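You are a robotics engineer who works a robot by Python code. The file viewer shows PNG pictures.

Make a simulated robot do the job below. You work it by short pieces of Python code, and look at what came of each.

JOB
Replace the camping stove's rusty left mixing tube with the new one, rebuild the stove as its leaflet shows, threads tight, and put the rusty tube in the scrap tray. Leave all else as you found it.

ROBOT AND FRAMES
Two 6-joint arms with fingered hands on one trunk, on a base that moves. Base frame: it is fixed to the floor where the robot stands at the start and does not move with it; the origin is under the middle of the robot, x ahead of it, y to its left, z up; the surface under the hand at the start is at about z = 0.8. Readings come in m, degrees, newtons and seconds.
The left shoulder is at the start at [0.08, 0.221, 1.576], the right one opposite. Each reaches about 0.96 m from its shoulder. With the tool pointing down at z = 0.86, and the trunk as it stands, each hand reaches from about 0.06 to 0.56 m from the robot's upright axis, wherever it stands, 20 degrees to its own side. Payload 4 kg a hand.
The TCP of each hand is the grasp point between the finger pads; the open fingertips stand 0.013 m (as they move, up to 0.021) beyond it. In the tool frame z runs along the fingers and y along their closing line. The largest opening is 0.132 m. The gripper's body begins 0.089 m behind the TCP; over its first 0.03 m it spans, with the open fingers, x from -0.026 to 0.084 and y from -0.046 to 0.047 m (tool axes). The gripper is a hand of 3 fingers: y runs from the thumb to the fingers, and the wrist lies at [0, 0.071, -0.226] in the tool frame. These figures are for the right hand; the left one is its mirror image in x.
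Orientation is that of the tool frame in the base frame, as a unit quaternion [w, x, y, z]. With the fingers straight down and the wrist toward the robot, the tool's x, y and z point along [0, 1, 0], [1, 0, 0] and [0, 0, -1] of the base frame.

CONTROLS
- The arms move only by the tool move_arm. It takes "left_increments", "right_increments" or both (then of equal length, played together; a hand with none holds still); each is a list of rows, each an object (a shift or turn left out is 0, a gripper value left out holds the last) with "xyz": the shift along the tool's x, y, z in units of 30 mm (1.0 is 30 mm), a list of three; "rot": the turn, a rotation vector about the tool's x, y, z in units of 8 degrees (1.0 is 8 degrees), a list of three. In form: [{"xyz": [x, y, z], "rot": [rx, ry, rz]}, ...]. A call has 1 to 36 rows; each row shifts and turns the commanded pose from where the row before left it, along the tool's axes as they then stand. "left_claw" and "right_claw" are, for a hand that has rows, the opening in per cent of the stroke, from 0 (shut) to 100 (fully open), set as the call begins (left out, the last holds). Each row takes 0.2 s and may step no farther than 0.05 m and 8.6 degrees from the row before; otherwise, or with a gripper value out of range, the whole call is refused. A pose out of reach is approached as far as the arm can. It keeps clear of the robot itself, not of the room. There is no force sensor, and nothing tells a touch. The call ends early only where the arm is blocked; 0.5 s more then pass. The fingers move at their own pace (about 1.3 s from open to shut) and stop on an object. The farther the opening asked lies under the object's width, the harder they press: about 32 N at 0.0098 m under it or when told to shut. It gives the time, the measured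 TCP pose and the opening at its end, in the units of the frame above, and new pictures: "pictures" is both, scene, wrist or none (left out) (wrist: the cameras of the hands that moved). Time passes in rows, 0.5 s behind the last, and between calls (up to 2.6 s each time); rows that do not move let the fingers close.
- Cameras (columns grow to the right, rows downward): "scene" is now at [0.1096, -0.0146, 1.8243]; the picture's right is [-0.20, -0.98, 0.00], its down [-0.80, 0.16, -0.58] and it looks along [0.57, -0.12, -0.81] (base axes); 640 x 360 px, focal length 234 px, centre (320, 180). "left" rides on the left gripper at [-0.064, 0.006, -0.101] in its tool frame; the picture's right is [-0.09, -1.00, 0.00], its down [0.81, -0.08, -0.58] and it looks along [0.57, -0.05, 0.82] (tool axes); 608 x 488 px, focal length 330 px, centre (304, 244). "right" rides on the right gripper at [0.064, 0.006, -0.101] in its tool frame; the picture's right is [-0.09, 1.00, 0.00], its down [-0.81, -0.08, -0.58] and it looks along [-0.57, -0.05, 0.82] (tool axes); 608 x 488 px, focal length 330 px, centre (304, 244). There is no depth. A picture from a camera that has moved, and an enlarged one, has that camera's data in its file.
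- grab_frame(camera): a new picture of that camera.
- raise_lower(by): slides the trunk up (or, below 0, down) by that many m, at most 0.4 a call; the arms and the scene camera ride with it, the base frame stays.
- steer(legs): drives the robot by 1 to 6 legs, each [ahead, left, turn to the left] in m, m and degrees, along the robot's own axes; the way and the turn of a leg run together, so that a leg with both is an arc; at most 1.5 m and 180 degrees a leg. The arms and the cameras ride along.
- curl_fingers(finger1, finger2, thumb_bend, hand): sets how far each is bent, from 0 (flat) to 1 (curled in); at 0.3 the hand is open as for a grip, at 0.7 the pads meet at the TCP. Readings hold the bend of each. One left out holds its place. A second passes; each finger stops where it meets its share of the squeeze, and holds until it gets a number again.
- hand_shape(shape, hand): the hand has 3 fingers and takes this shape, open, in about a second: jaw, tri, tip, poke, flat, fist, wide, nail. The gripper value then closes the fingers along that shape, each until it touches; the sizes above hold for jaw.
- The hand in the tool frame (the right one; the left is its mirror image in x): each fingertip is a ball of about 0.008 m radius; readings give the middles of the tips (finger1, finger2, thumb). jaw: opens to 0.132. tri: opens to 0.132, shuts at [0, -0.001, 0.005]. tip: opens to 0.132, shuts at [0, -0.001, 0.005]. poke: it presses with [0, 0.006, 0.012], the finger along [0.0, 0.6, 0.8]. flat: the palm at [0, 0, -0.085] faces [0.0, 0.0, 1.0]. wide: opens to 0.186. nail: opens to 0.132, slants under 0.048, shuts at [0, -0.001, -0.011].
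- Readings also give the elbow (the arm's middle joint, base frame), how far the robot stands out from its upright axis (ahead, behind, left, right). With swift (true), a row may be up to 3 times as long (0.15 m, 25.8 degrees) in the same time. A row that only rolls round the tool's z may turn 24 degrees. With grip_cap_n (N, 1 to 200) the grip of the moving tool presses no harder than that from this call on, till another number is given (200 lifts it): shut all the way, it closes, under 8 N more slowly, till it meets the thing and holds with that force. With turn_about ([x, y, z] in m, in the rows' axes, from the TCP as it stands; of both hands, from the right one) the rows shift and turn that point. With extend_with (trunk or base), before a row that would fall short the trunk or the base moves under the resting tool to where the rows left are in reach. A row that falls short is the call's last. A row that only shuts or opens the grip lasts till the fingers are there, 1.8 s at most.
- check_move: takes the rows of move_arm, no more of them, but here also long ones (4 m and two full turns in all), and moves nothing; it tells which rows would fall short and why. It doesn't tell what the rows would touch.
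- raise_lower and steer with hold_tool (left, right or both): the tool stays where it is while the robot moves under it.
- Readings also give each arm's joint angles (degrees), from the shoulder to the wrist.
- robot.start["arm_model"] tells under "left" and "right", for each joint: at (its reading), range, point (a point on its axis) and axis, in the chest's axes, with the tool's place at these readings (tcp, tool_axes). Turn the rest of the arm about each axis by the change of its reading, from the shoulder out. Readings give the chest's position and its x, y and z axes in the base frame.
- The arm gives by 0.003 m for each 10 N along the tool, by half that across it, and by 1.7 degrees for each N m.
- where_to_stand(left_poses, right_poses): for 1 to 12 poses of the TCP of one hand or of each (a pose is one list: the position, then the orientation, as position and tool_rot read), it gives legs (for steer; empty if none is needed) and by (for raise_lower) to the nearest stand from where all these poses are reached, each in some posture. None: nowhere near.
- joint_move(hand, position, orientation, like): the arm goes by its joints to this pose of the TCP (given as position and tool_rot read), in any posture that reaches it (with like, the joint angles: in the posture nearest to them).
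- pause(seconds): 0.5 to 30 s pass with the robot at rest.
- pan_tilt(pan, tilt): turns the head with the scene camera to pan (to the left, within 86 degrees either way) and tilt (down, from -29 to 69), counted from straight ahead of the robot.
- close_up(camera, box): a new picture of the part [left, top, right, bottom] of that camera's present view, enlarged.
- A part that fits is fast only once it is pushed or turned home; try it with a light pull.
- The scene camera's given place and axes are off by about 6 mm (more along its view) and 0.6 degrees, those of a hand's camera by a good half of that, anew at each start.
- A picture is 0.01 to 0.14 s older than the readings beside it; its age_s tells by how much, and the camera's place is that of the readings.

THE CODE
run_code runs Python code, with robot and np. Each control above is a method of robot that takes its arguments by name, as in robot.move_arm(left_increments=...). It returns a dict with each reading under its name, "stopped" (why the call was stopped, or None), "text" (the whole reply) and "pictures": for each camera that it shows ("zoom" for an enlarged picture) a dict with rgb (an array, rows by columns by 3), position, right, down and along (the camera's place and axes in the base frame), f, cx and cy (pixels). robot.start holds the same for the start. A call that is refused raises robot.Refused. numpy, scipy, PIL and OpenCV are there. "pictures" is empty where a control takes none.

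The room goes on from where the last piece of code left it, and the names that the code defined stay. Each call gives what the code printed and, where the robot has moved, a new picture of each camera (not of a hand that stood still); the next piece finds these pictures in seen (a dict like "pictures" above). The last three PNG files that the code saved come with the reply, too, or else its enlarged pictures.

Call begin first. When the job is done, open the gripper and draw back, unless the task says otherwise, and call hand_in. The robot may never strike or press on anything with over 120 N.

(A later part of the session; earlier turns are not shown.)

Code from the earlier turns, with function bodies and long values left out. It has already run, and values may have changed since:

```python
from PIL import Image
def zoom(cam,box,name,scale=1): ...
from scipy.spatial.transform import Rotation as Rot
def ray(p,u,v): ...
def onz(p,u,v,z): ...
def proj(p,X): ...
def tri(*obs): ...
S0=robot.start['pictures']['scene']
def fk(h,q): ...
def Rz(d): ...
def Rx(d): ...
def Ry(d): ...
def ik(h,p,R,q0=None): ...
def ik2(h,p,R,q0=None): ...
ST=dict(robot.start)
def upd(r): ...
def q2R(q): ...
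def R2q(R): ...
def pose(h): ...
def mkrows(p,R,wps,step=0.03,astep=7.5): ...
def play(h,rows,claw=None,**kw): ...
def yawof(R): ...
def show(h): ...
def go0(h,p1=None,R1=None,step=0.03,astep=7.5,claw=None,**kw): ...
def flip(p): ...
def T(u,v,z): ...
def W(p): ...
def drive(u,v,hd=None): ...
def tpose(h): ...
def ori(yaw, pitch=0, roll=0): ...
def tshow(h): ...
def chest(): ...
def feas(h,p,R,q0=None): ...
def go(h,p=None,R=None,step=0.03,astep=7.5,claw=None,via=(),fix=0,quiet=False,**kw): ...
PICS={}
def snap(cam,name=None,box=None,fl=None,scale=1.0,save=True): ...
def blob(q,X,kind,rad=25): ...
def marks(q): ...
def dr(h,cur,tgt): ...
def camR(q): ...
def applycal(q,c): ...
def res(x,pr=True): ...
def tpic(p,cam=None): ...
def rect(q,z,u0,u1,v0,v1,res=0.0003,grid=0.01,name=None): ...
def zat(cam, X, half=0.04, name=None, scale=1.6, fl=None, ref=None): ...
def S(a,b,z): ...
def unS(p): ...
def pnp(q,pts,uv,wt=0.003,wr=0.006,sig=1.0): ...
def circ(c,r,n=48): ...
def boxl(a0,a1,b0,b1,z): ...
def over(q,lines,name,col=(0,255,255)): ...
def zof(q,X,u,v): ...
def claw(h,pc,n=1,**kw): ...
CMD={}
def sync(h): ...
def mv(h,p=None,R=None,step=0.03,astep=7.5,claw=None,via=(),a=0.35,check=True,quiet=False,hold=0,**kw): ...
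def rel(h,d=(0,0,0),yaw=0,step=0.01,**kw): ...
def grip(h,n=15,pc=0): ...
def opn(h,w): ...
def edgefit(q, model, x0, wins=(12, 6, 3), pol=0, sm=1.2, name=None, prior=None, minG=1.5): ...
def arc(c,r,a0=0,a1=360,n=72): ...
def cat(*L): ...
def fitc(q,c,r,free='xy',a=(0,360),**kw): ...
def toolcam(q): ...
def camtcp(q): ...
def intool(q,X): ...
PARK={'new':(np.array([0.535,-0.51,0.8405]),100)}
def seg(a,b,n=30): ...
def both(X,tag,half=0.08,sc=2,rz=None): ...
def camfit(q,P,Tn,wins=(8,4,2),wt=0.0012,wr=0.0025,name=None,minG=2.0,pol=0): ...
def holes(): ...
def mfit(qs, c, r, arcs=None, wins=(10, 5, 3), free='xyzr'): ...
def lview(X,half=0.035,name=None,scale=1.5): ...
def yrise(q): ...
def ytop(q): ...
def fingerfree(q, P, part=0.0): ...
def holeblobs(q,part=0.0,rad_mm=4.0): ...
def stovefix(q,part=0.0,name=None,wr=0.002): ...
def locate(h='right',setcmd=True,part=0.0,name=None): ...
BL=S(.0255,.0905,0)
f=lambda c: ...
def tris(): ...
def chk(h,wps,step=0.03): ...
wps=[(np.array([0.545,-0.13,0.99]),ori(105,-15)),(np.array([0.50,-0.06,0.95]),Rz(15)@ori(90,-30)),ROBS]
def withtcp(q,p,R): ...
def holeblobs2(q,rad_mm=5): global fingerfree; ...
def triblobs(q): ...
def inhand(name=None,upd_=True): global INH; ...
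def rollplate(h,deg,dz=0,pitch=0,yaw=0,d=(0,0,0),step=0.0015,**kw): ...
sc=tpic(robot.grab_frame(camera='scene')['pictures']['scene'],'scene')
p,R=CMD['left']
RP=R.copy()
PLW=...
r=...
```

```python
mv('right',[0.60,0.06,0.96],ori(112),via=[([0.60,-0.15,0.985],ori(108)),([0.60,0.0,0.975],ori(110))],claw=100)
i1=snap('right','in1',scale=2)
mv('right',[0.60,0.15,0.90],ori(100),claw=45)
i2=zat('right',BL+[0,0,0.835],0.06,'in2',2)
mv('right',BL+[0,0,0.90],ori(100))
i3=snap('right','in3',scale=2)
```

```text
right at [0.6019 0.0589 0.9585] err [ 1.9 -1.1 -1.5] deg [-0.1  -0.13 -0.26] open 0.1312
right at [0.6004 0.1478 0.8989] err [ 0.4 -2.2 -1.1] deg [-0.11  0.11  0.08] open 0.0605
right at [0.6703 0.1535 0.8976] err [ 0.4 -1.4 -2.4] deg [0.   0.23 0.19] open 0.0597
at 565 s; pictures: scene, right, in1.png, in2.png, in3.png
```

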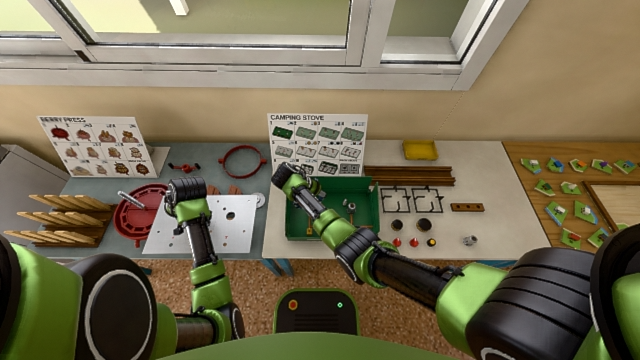

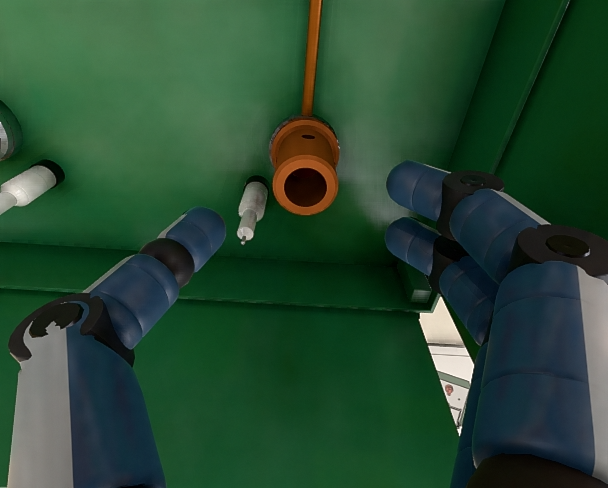

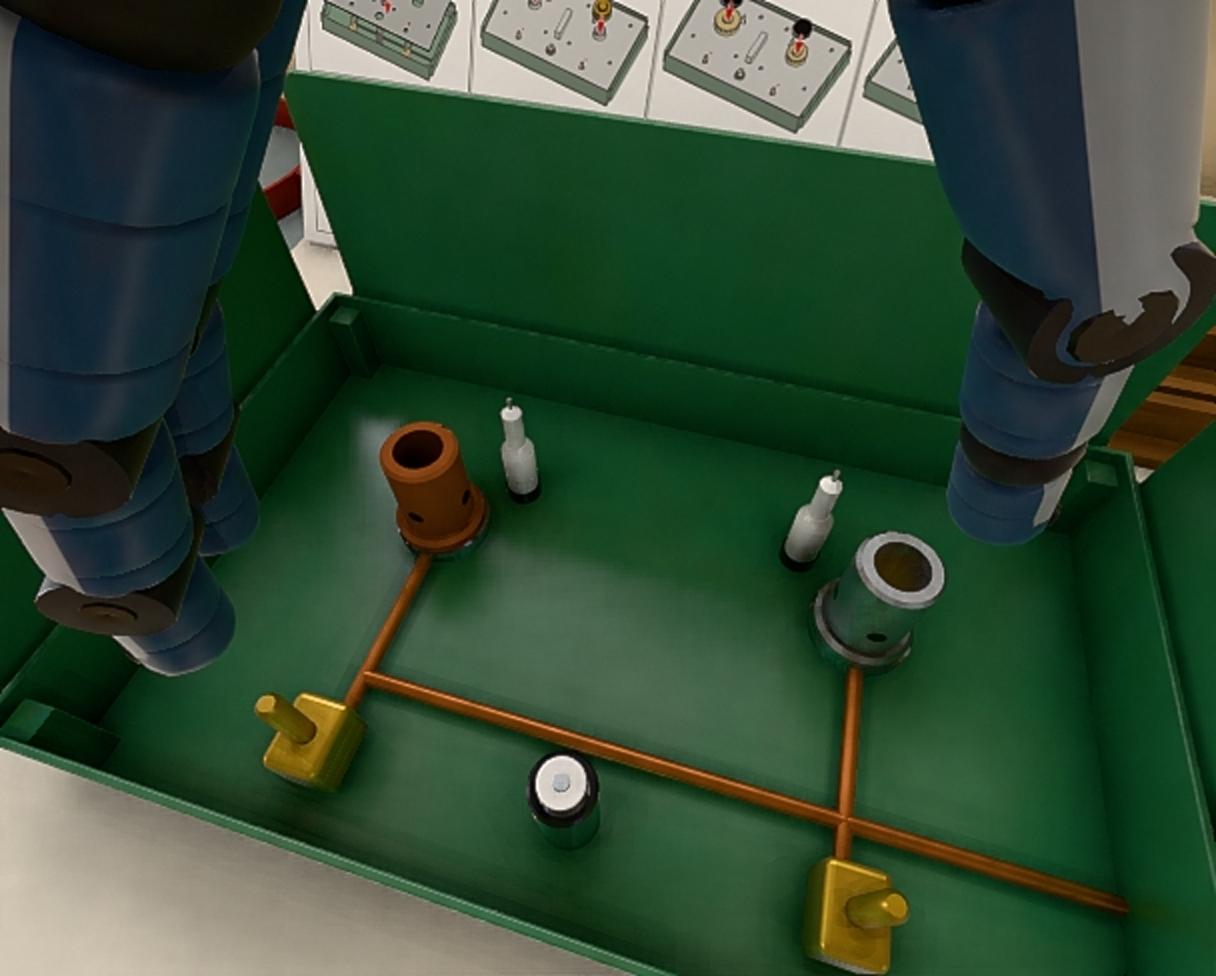

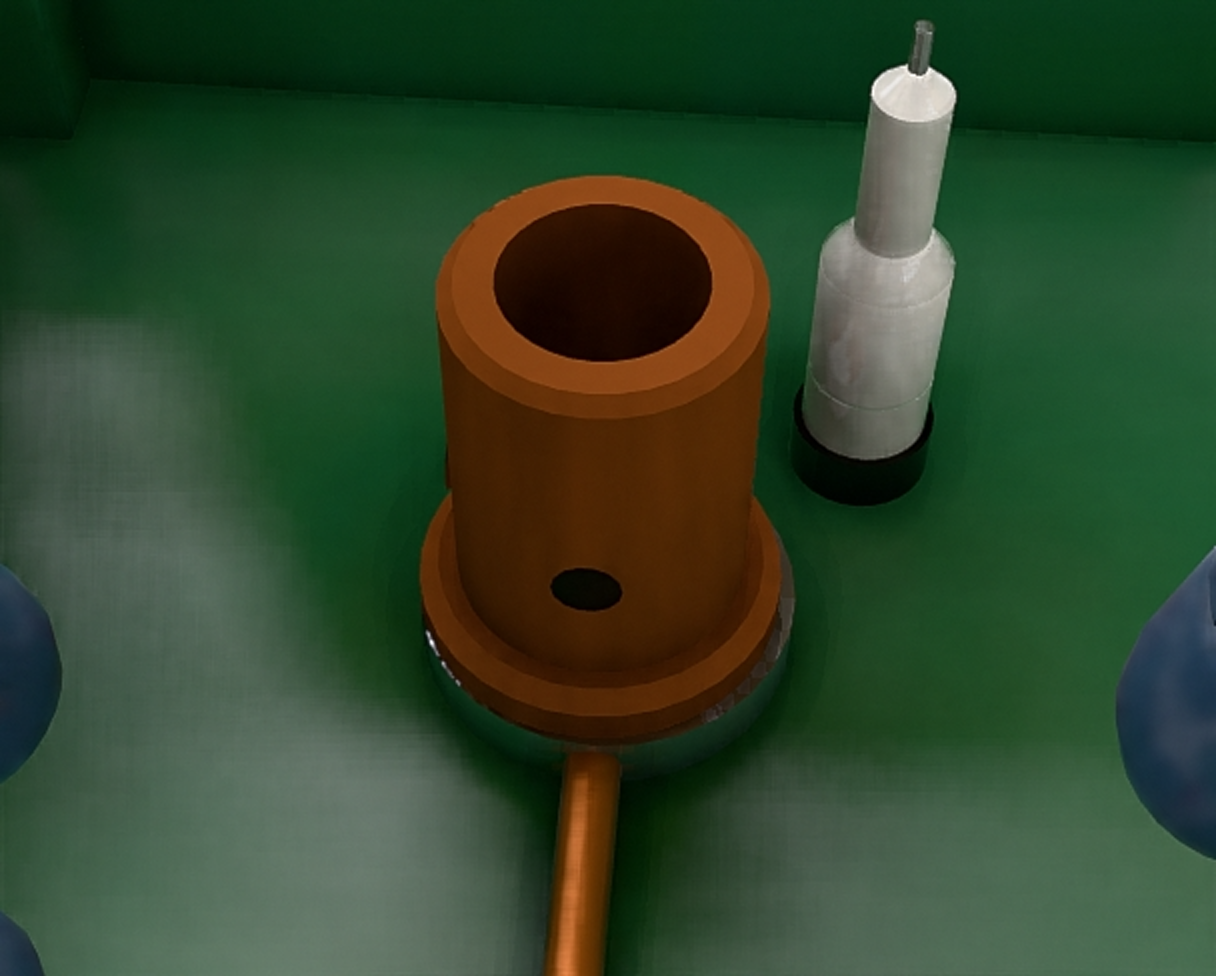

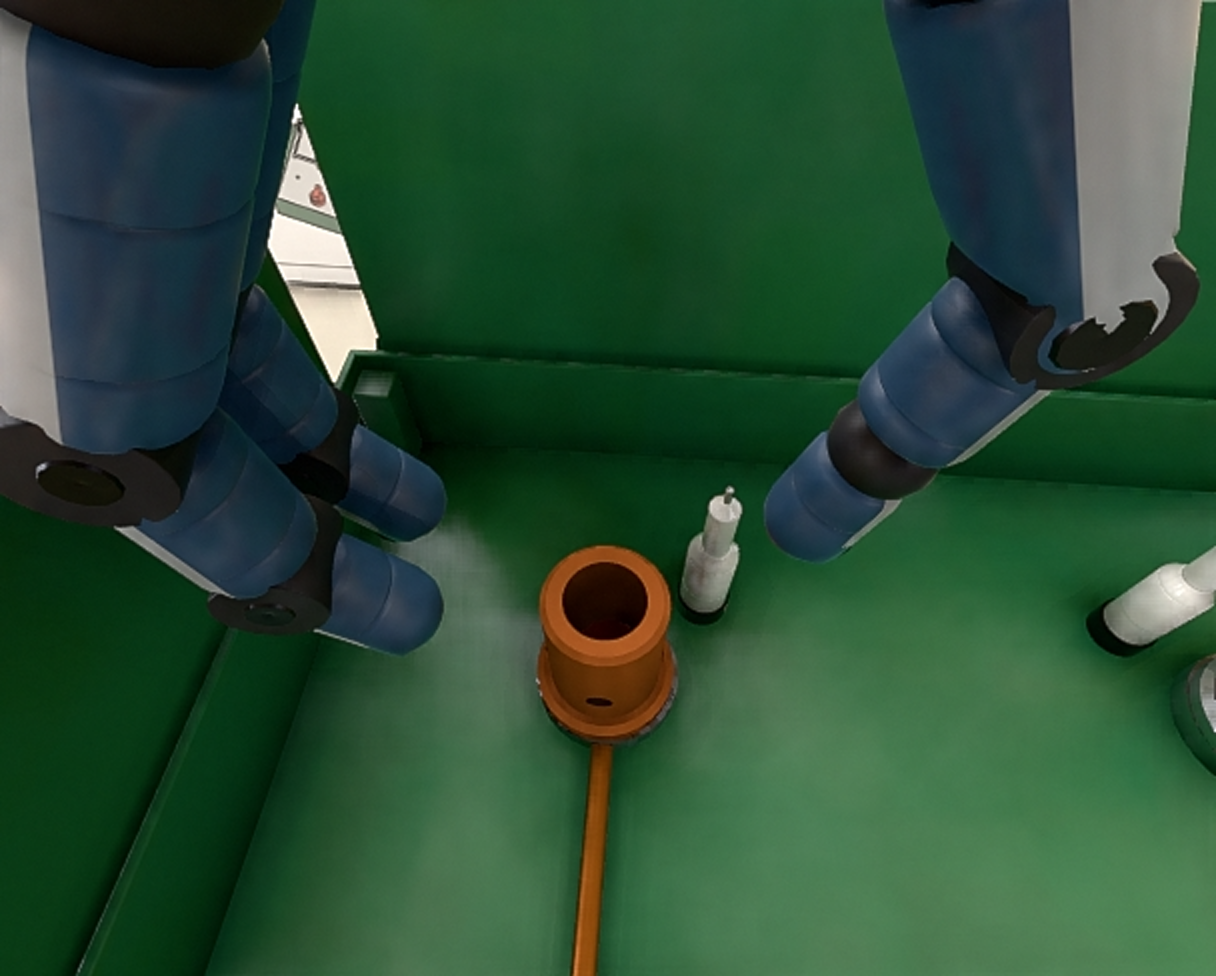

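```python
print(tri((i1,418,447),(i2,603,283),(i3,605,600)))
for q,uv in ((i1,(418,447)),(i2,(603,283)),(i3,(605,600))):
    c,e=fitc(q,onz(q,*uv,0.862),0.0095,'xyz',wins=(8,4,2)); print(unS(c[:3]),e,intool(q,c[:3]))
mv('right',BL+[0,0,0.875],ori(92),step=0.01,claw=38)
def tubetop(q,guess,r=0.0095,free='xy',name=None):
    c,e=fitc(q,guess,r,free,wins=(16,8,3),name=name); return c,e
q=snap('right',scale=2); c,e=tubetop(q,BL+[0,0,0.862],free='xyz'); t=intool(q,c[:3]); print(unS(c[:3]),e,t)
d=CMD['right'][1]@(t-np.array([0,0.001,-0.007])); print(d)
rel('right',d,step=0.005)
q=snap('right','tu_open',scale=2,save=False); c,e=tubetop(q,BL+[0,0,0.862],free='xyz'); print(unS(c[:3]),e,intool(q,c[:3]))
grip('right',12)
q=snap('right','tu_grip',scale=2); c,e=tubetop(q,BL+[0,0,0.862],free='xyz'); print(unS(c[:3]),e,intool(q,c[:3]))
TU0=(CMD['right'][0].copy(),CMD['right'][1].copy())
rel('right',[0,0,0.005],step=0.001)
q=snap('right','tu_5',scale=2); c,e=tubetop(q,BL+[0,0,0.866],free='xyz'); print(unS(c[:3]),e,intool(q,c[:3]))
```

```text
(array([0.6713, 0.1563, 0.8619]), [0.3, 0.9, 0.8])
[0.0253 0.0908 0.8638] (0.09, 1.0) [-0.0997  0.0642  0.0966]
[0.0242 0.0908 0.8648] (0.12, 1.0) [-0.068  -0.0054  0.0331]
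[0.0257 0.0926 0.8648] (0.11, 1.0) [-0.0006  0.0016  0.0337]
right at [0.6698 0.1547 0.8733] err [-0.1 -0.2 -1.7] deg [-0.1   0.24  0.09] open 0.0495
[0.0261 0.091  0.8642] (0.14, 1.0) [0.0004 0.0015 0.0093]
[-0.0004  0.0005 -0.0163]
right at [0.6698 0.1552 0.859 ] err [ 0.4 -0.1  0.9] deg [-0.06  0.15  0.06] open 0.0503
[0.0255 0.0911 0.865 ] (0.12, 1.0) [-0.001   0.0003 -0.0063]
right grip open 0.0222 [0.66, 0.64, 0.62] [[0.0131, 0.0138, 0.0051], [-0.012, 0.0186, 0.0048], [-0.0002, -0.0211, 0.0029]]
[0.0268 0.0921 0.8655] (0.51, 1.0) [-0.0024  0.0015 -0.007 ]
right at [0.6684 0.154  0.8625] err [-1.  -1.4 -0.6] deg [-0.06  0.15  0.06] open 0.0222
[0.0282 0.0919 0.8682] (0.69, 1.0) [-0.003   0.0016 -0.0063]
at 571 s; pictures: scene, right, tu_grip.png, tu_5.png
```

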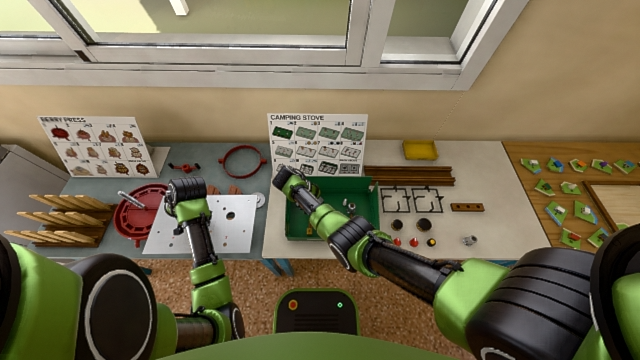

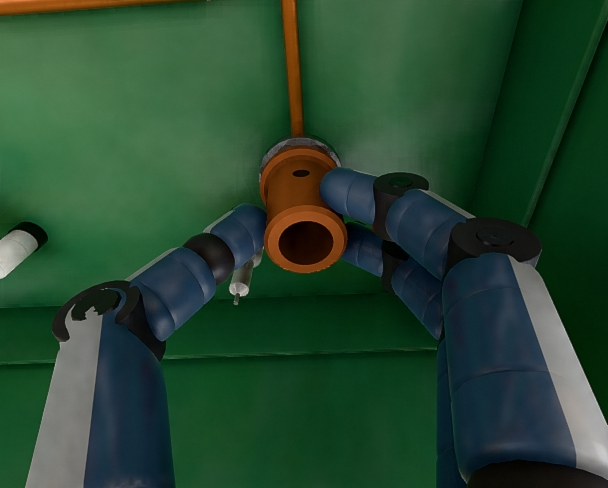

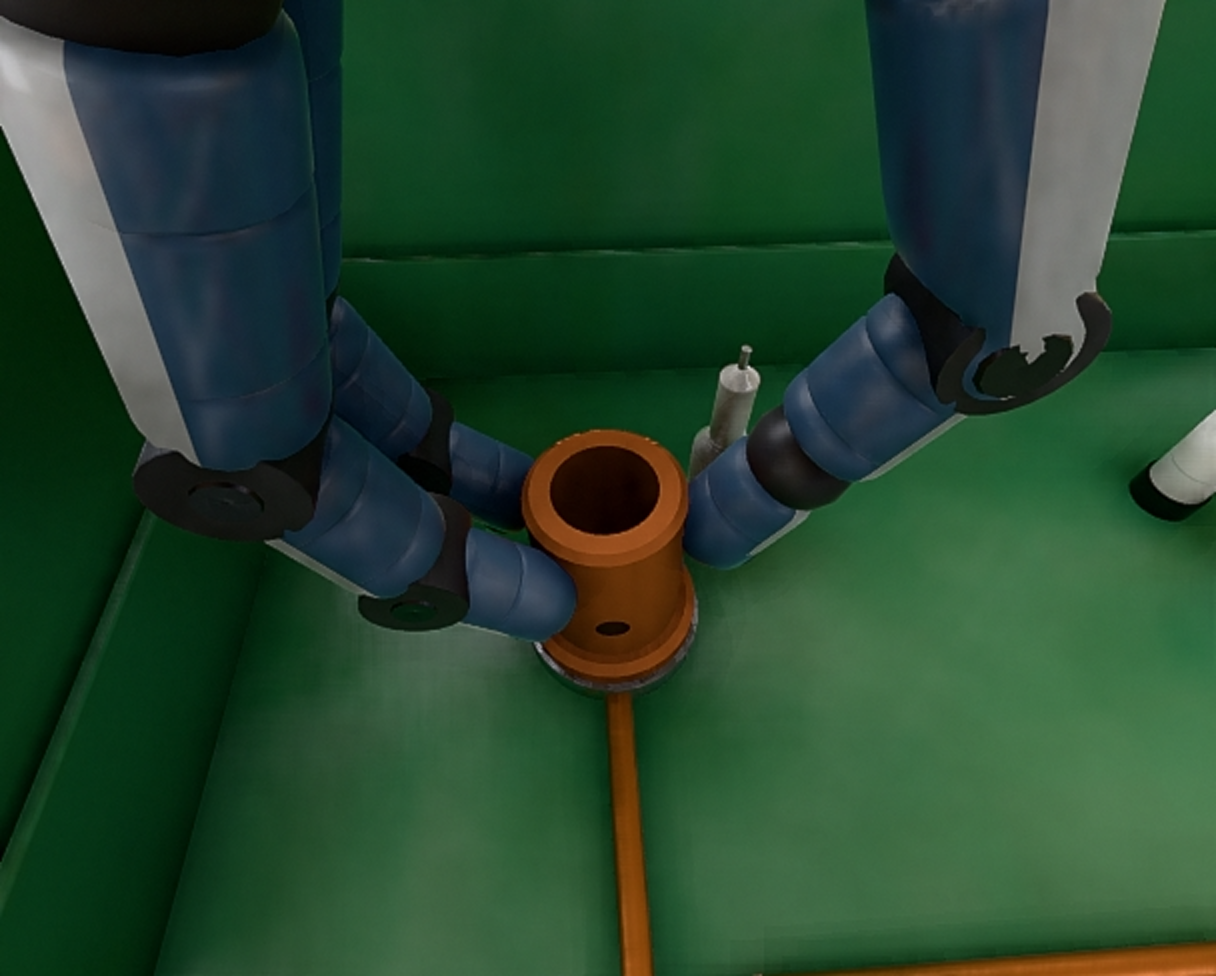

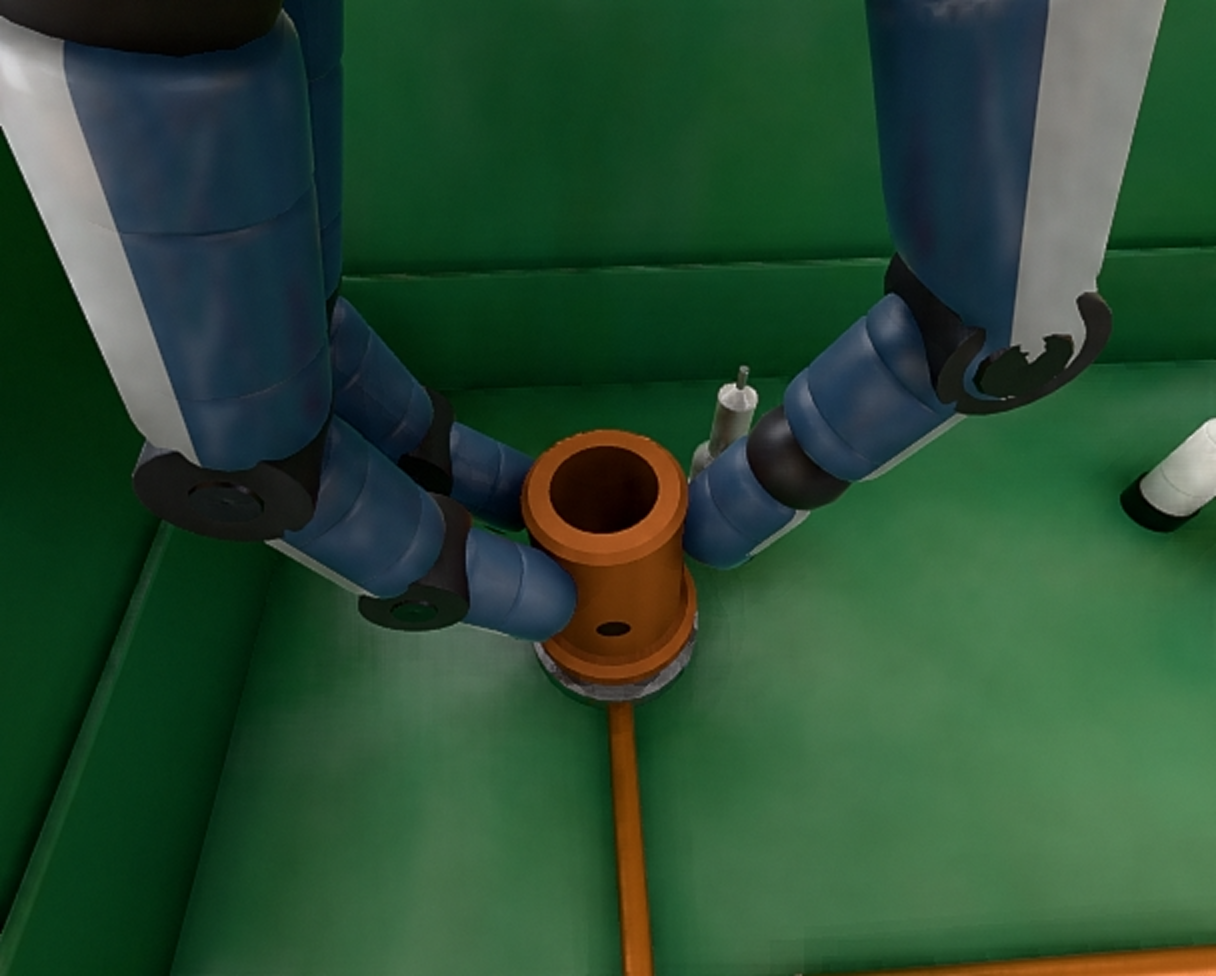

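```python
rel('right',[0,0,0.012],step=0.0015); snap('right','tu_17',scale=2,save=False)
rel('right',[0,0,0.013],step=0.002); snap('right','tu_30',scale=2)
rel('right',[0,0,0.035],step=0.006)
mv('right',[0.66,0.10,0.925],ori(100),step=0.015)
j1=zat('right',BL+[0,0,0.82],0.04,'j1',2)
```

```text
right at [0.6693 0.1557 0.873 ] err [-0.2  0.4 -2.1] deg [-0.06  0.15  0.06] open 0.0223
right at [0.6709 0.1553 0.8872] err [ 1.5 -0.  -0.9] deg [-0.07  0.04  0.06] open 0.0227
right at [0.6686 0.1544 0.9225] err [-0.8 -0.9 -0.6] deg [-0.07  0.04  0.06] open 0.0227
right at [0.6607 0.1009 0.925 ] err [ 0.7  0.9 -0. ] deg [ 0.11 -0.23 -0.28] open 0.0227
at 577 s; pictures: scene, right, tu_30.png, j1.png
```

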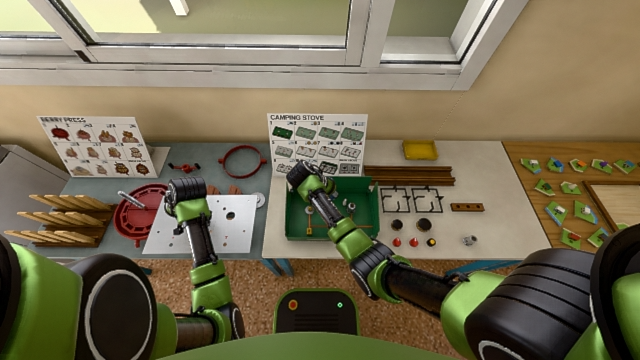

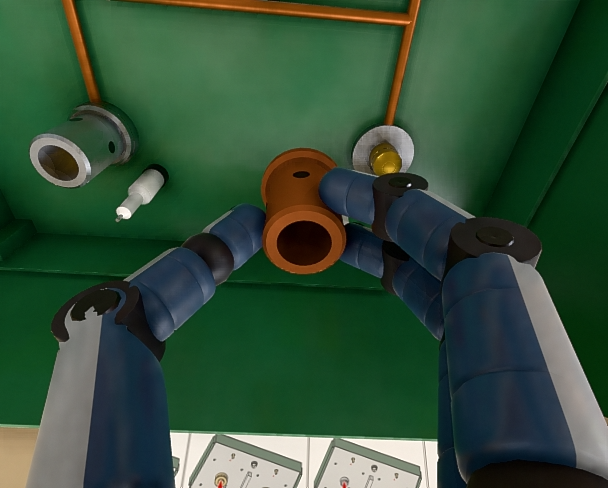

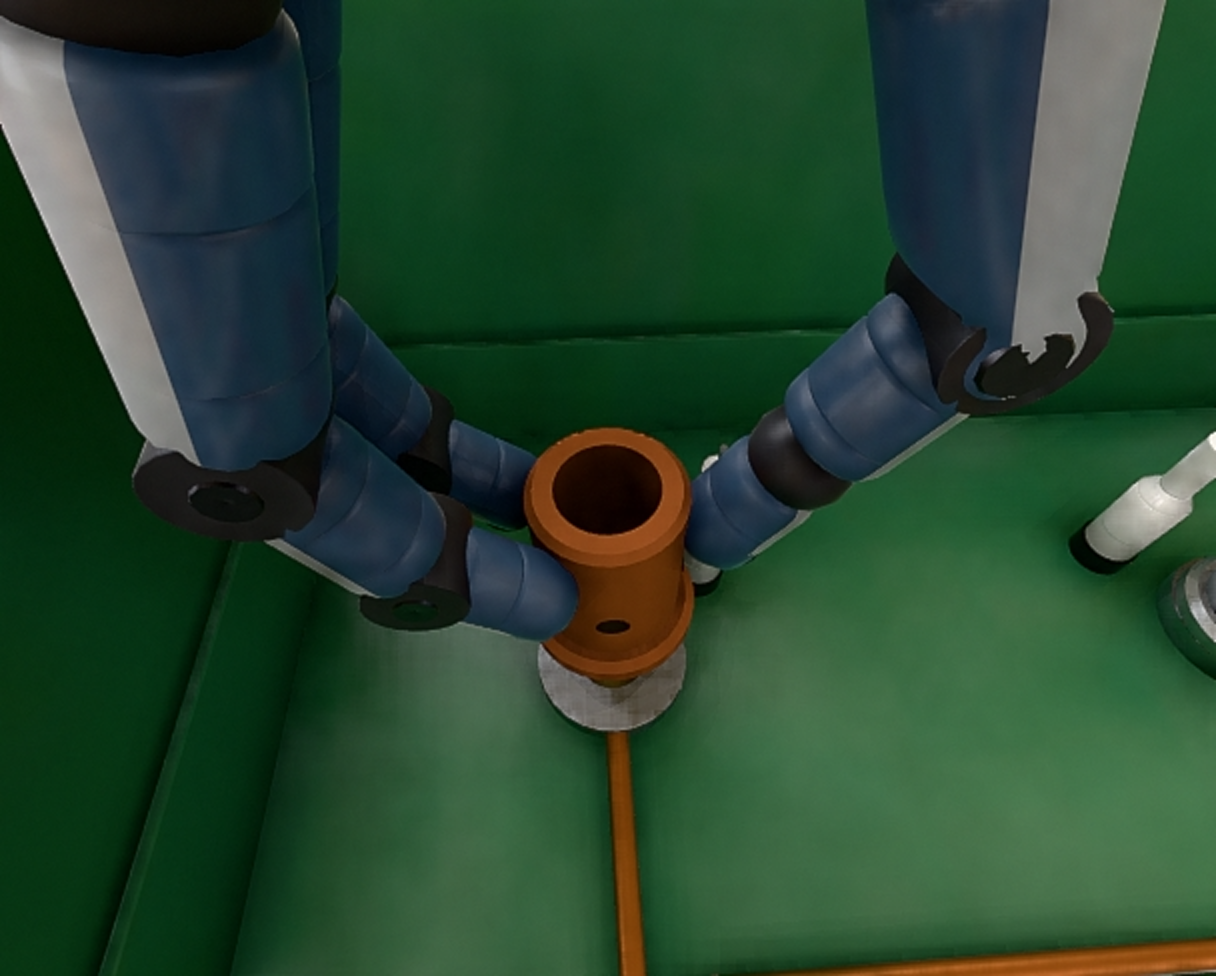

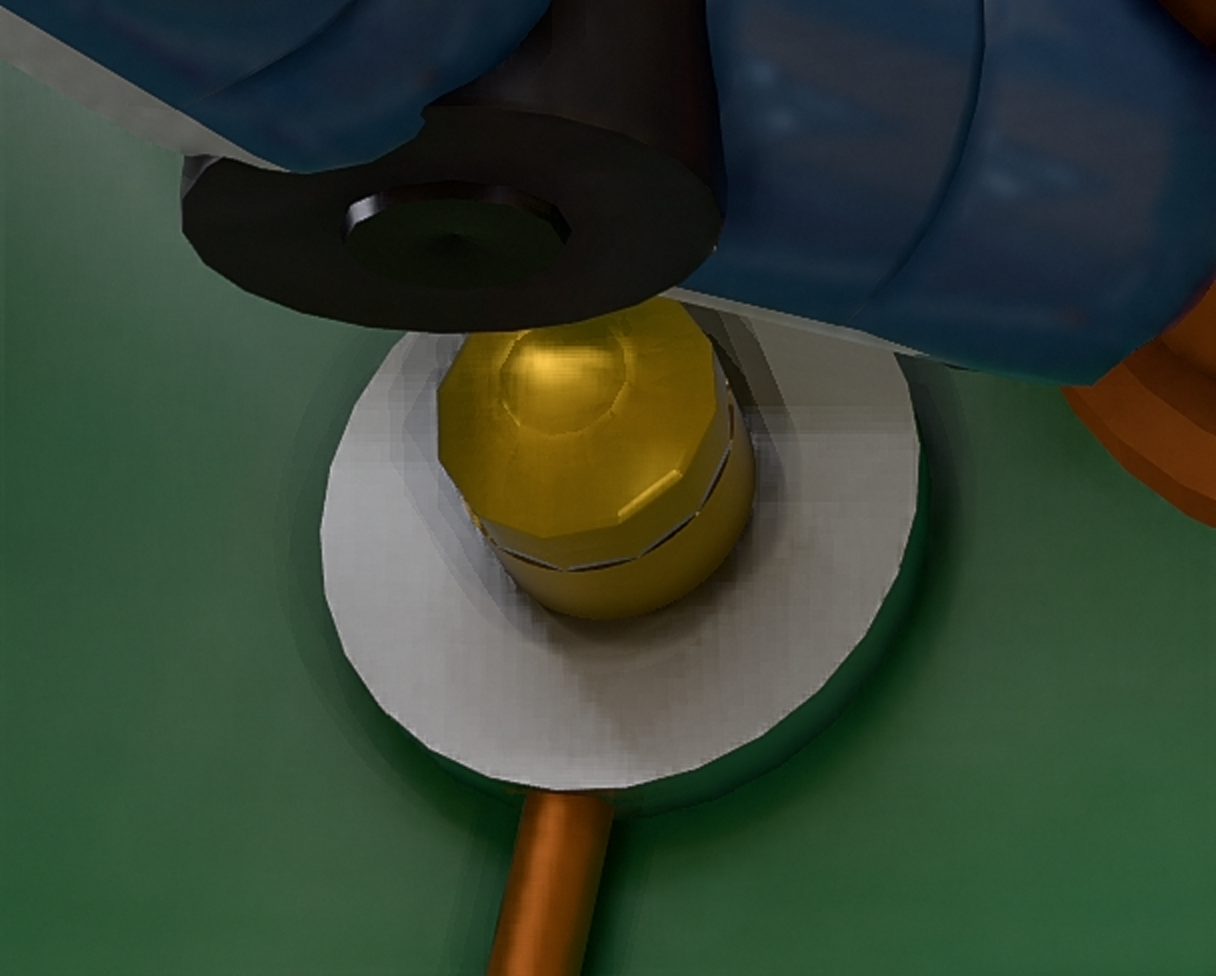

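```python
mv('right',[0.61,-0.44,0.875],ori(100),via=[([0.62,0.02,0.96],ori(105)),([0.60,-0.06,0.995],ori(105)),([0.60,-0.25,0.995],ori(100)),([0.61,-0.44,0.95],ori(100))],step=0.022)
mv('right',[0.61,-0.44,0.851],ori(100),step=0.01)
rel('right',[0,0,0.8405-CMD['right'][0][2]],step=0.002)
snap('right','ru_down',scale=1.5,save=False)
PARK['ru']=(CMD['right'][0].copy(),100)
opn('right',0.048)
snap('right','ru_rel',scale=1.5,save=False)
Image.fromarray(np.hstack([PICS[k]['rgb'][280:560,300:620] for k in('ru_down','ru_rel')])).save('a.png')
rel('right',[0,0,0.05],step=0.01)
mv('right',[0.537,-0.508,0.885],ori(100))
q=snap('right','b',scale=2); c,e=tubetop(q,[0.537,-0.508,0.848],free='xyz',name='b'); t=intool(q,c[:3]); print(c,e,t)
```

```text
right at [ 0.6086 -0.4413  0.8764] err [-1.4 -1.3  1.4] deg [0.23 0.11 0.19] open 0.0223
right at [ 0.6086 -0.4413  0.851 ] err [-1.4 -1.3 -0. ] deg [-0.34 -0.34  0.19] open 0.0224
right at [ 0.6099 -0.4391  0.8406] err [0.4 1.3 0.1] deg [-0.11 -0.11  0.13] open 0.0218
right open 0.047
right at [ 0.6094 -0.438   0.889 ] err [-0.1  2.4 -1.5] deg [-0.22 -0.22  0.13] open 0.0474
right at [ 0.5371 -0.5086  0.8836] err [ 0.1 -0.6 -1.4] deg [ 0.11  0.11 -0.39] open 0.0474
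[ 0.5367 -0.5087  0.8505  0.0095] (0.12, 1.0) [-0.0006 -0.0011  0.0344]
at 591 s; pictures: scene, right, a.png, b.png
```

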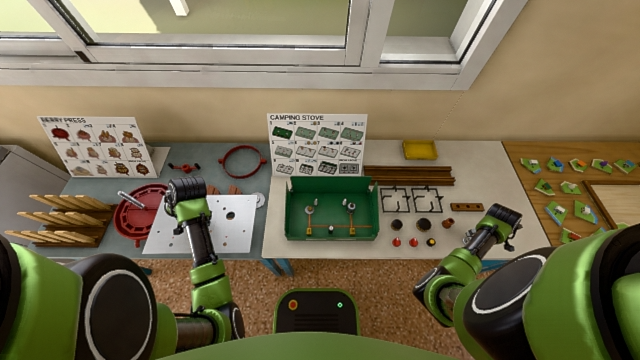

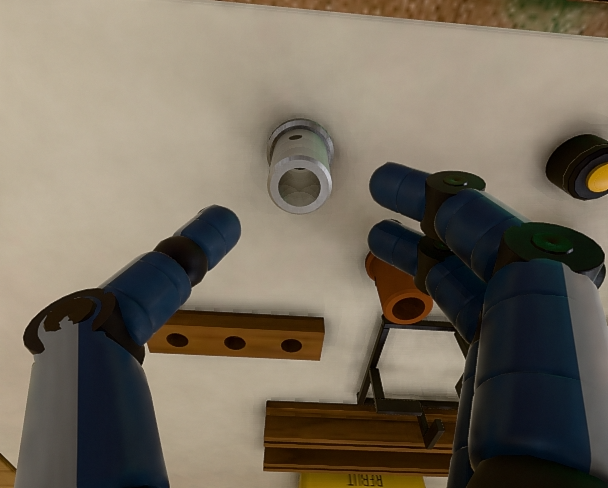

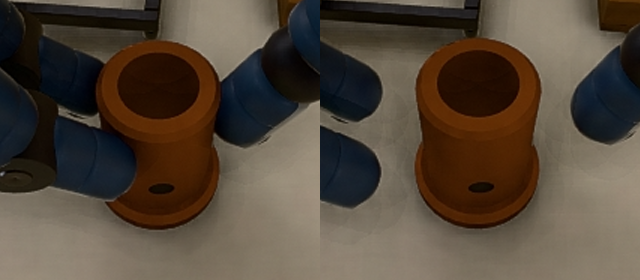

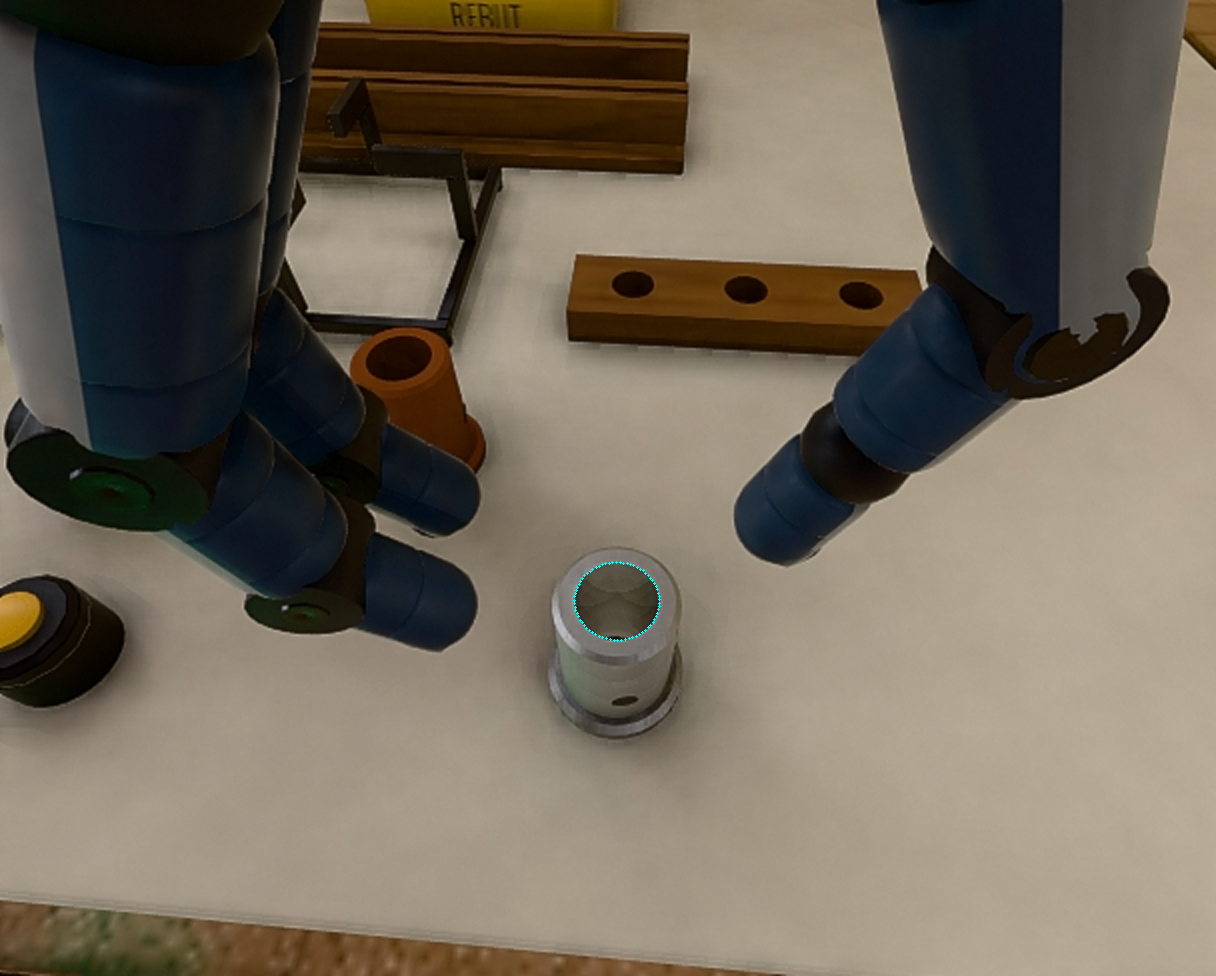

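```python
mv('right',[0.537,-0.508,0.865],ori(110),step=0.01)
q=snap('right',scale=2); c,e=fitc(q,[0.5367,-0.5087,0.8485],0.00965,'xyz',wins=(12,6,3)); t=intool(q,c[:3]); print(c,e,t)
d=CMD['right'][1]@(t-np.array([-0.001,0.0015,-0.006])); print(d)
rel('right',d,step=0.005)
TBOX=[240,130,380,285]
def tubezoom(name=None):
    q=snap('right',name,box=[225,135,395,285],scale=1.5); return q
q=tubezoom('nt_open'); c,e=fitc(q,[0.5367,-0.5087,0.8485],0.00965,'xyz',wins=(30,10,4)); print(c,e,intool(q,c[:3])); NTC=c[:3]
over(q,[circ(NTC,.00965),circ(NTC,.0132),circ(NTC-[0,0,.0015],.0147),circ(NTC-[0,0,.043],.019),circ(NTC-[0,0,.046],.019)],'a')
grip('right',8)
q=tubezoom('nt_grip')
```

```text
right at [ 0.536  -0.5068  0.8639] err [-1.   1.2 -1.1] deg [ 0.13 -0.22 -0.18] open 0.0474
[ 0.5381 -0.5095  0.8467  0.0097] (0.08, 1.0) [-0.001  -0.002   0.0168]
[ 0.0012 -0.0033 -0.0228]
right at [ 0.5381 -0.5093  0.8423] err [0.3 1.5 0.5] deg [ 0.21 -0.25 -0.12] open 0.0474
[ 0.5384 -0.5084  0.8478  0.0097] (0.16, 1.0) [ 0.0002  0.0006 -0.0055]
right grip open 0.0218 [0.63, 0.63, 0.64] [[0.0118, 0.0188, 0.0055], [-0.0128, 0.0206, 0.0055], [0.0002, -0.018, 0.0038]]
at 596 s; pictures: scene, right, nt_open.png, a.png, nt_grip.png
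```

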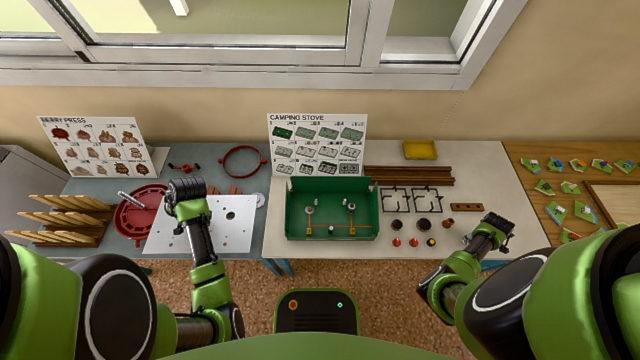

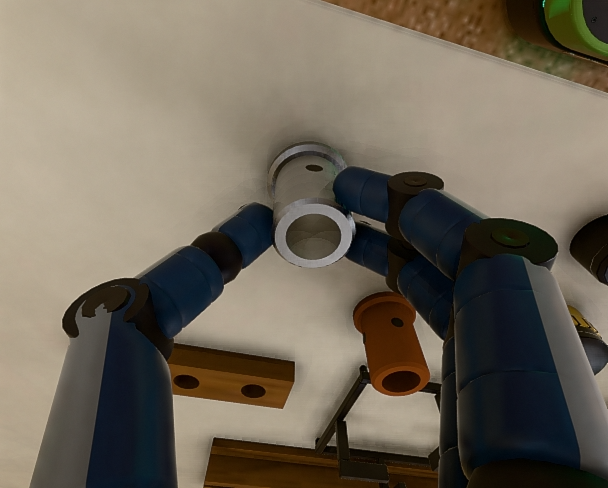

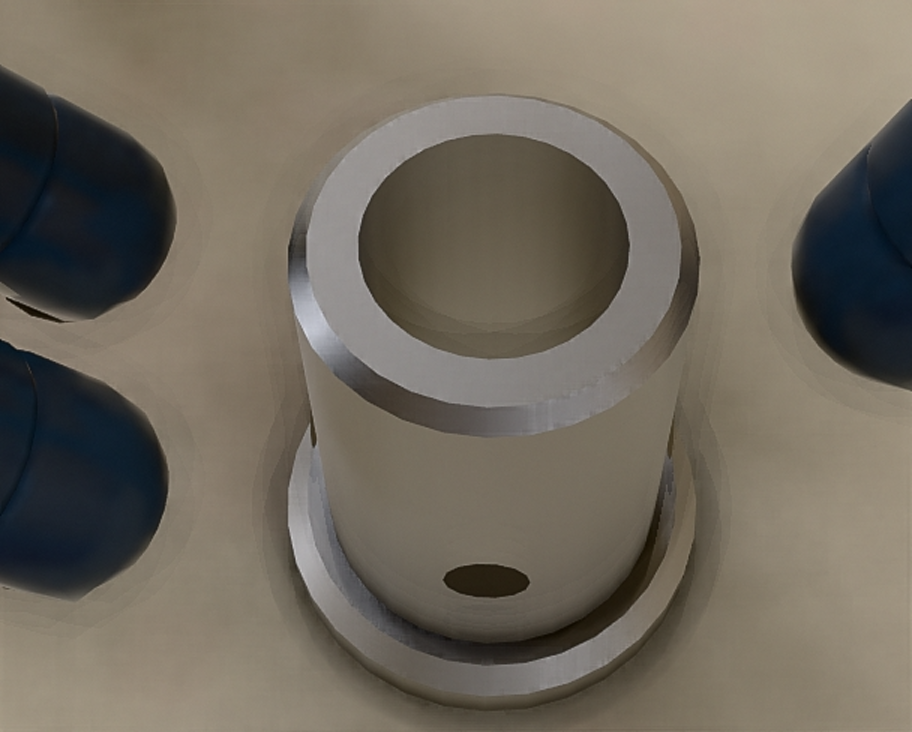

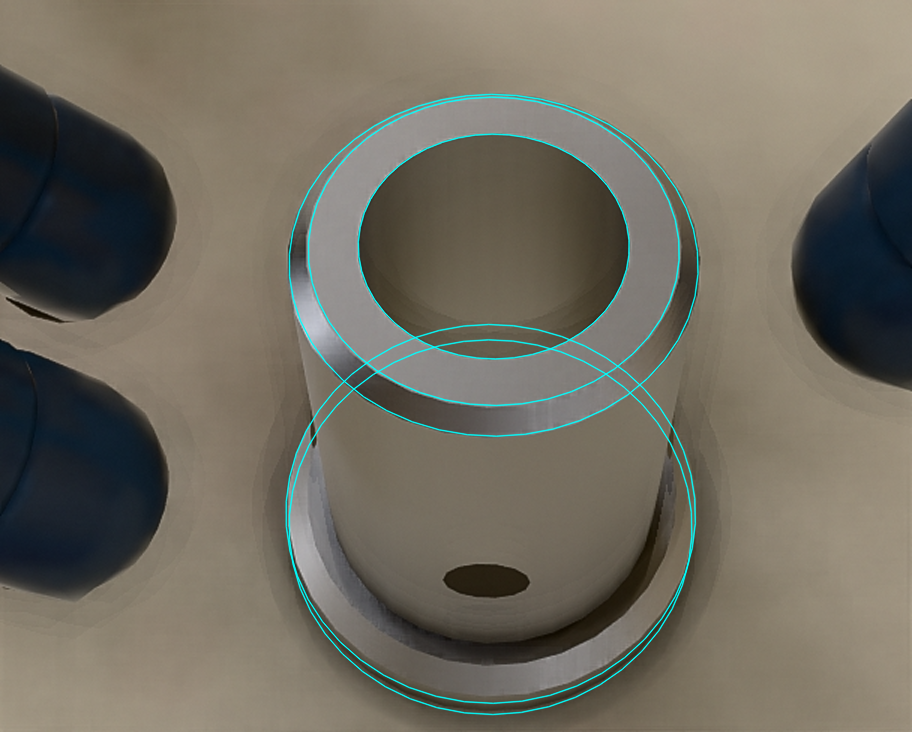

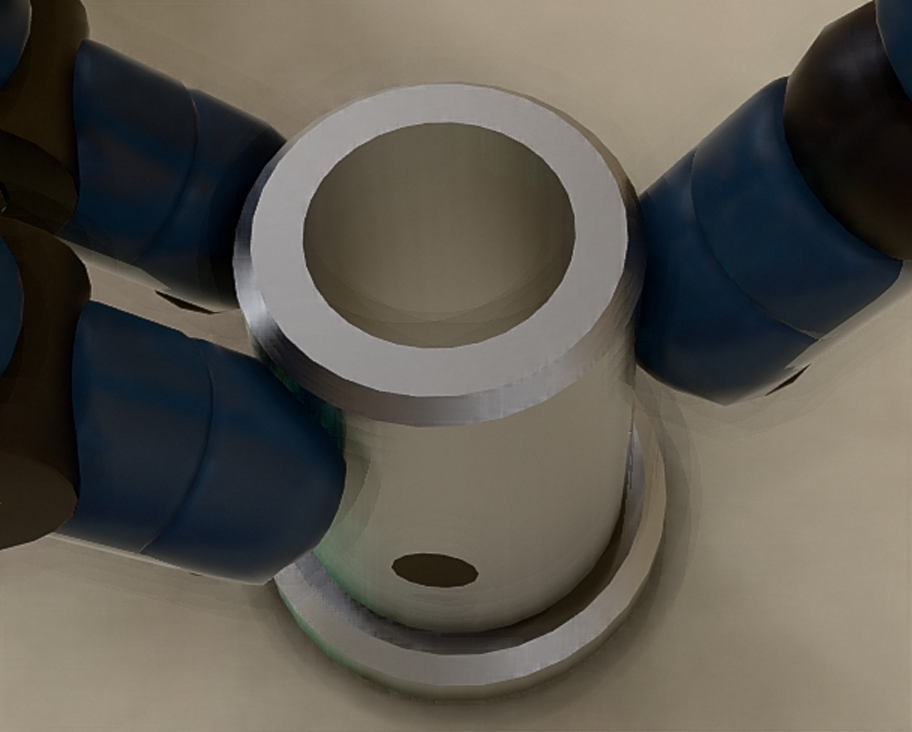

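```python
q0=PICS['nt_open']; az=np.degrees(np.arctan2(*(q0['position']-NTC)[[1,0]]))
FL=[]
for r_,z_ in ((.0171,-.041),(.019,-.0422),(.019,-.0452)):
    c,e=fitc(q0,NTC+[0,0,z_],r_,'zr',a=(az-75,az+75),wins=(6,3,2)); print(c[2]-NTC[2],c[3],e); FL.append((c[3],c[2]-NTC[2]))
rel('right',[0,0,0.02],step=0.004)
def tubemodel(x):
    # tool frame, z down; x = top centre (3), tilt about x, y
    parts=[arc([0,0,0],.00965,n=48),arc([0,0,0],.0133,n=48),arc([0,0,.0015],.0147,-60,25,n=12)]+[arc([0,0,-z_],r_,-75,25,n=30) for r_,z_ in FL[:2]]
    P,Tn=cat(*parts); R=Rot.from_rotvec([x[3],x[4],0]).as_matrix(); return P@R.T+x[:3],Tn@R.T
def tubepose(q,x0,name=None):
    t=toolcam(q); x,e=edgefit(t,tubemodel,x0,wins=(14,7,3),name=name,minG=1.0); ax=Rot.from_rotvec([x[3],x[4],0]).as_matrix()[:,2]
    print('top',np.round(x[:3]*1000,2),'tilt',np.round(np.degrees(x[3:]),2),'foot',np.round((x[:3]+ax*.046)*1000,2),e); return x,ax
x,ax=tubepose(q0,[0.0002,0.0006,-0.0055,0,0])
q=tubezoom('nt_held'); t=toolcam(q); g=onz(t,439,235,-0.0055)
xT,axT=tubepose(q,[g[0],g[1],g[2],0.04,0],'a')
```

```text
-0.03967766185802302 0.016800122846523158 (0.54, 0.99)
-0.04168210129275618 0.01881781674650506 (0.54, 0.97)
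-0.046939574834398146 0.018427007876829417 (0.87, 0.71)
right at [ 0.5393 -0.5102  0.8614] err [ 1.5  0.7 -0.4] deg [ 0.1  -0.26 -0.12] open 0.0218
top [ 0.23  0.56 -5.55] tilt [0.2  0.23] foot [ 0.42  0.4  40.45] (0.29, 0.99)
top [-0.34  4.45 -6.48] tilt [ 1.91 -0.52] foot [-0.76  2.92 39.49] (0.26, 0.99)
at 598 s; pictures: scene, right, nt_held.png, a.png
```

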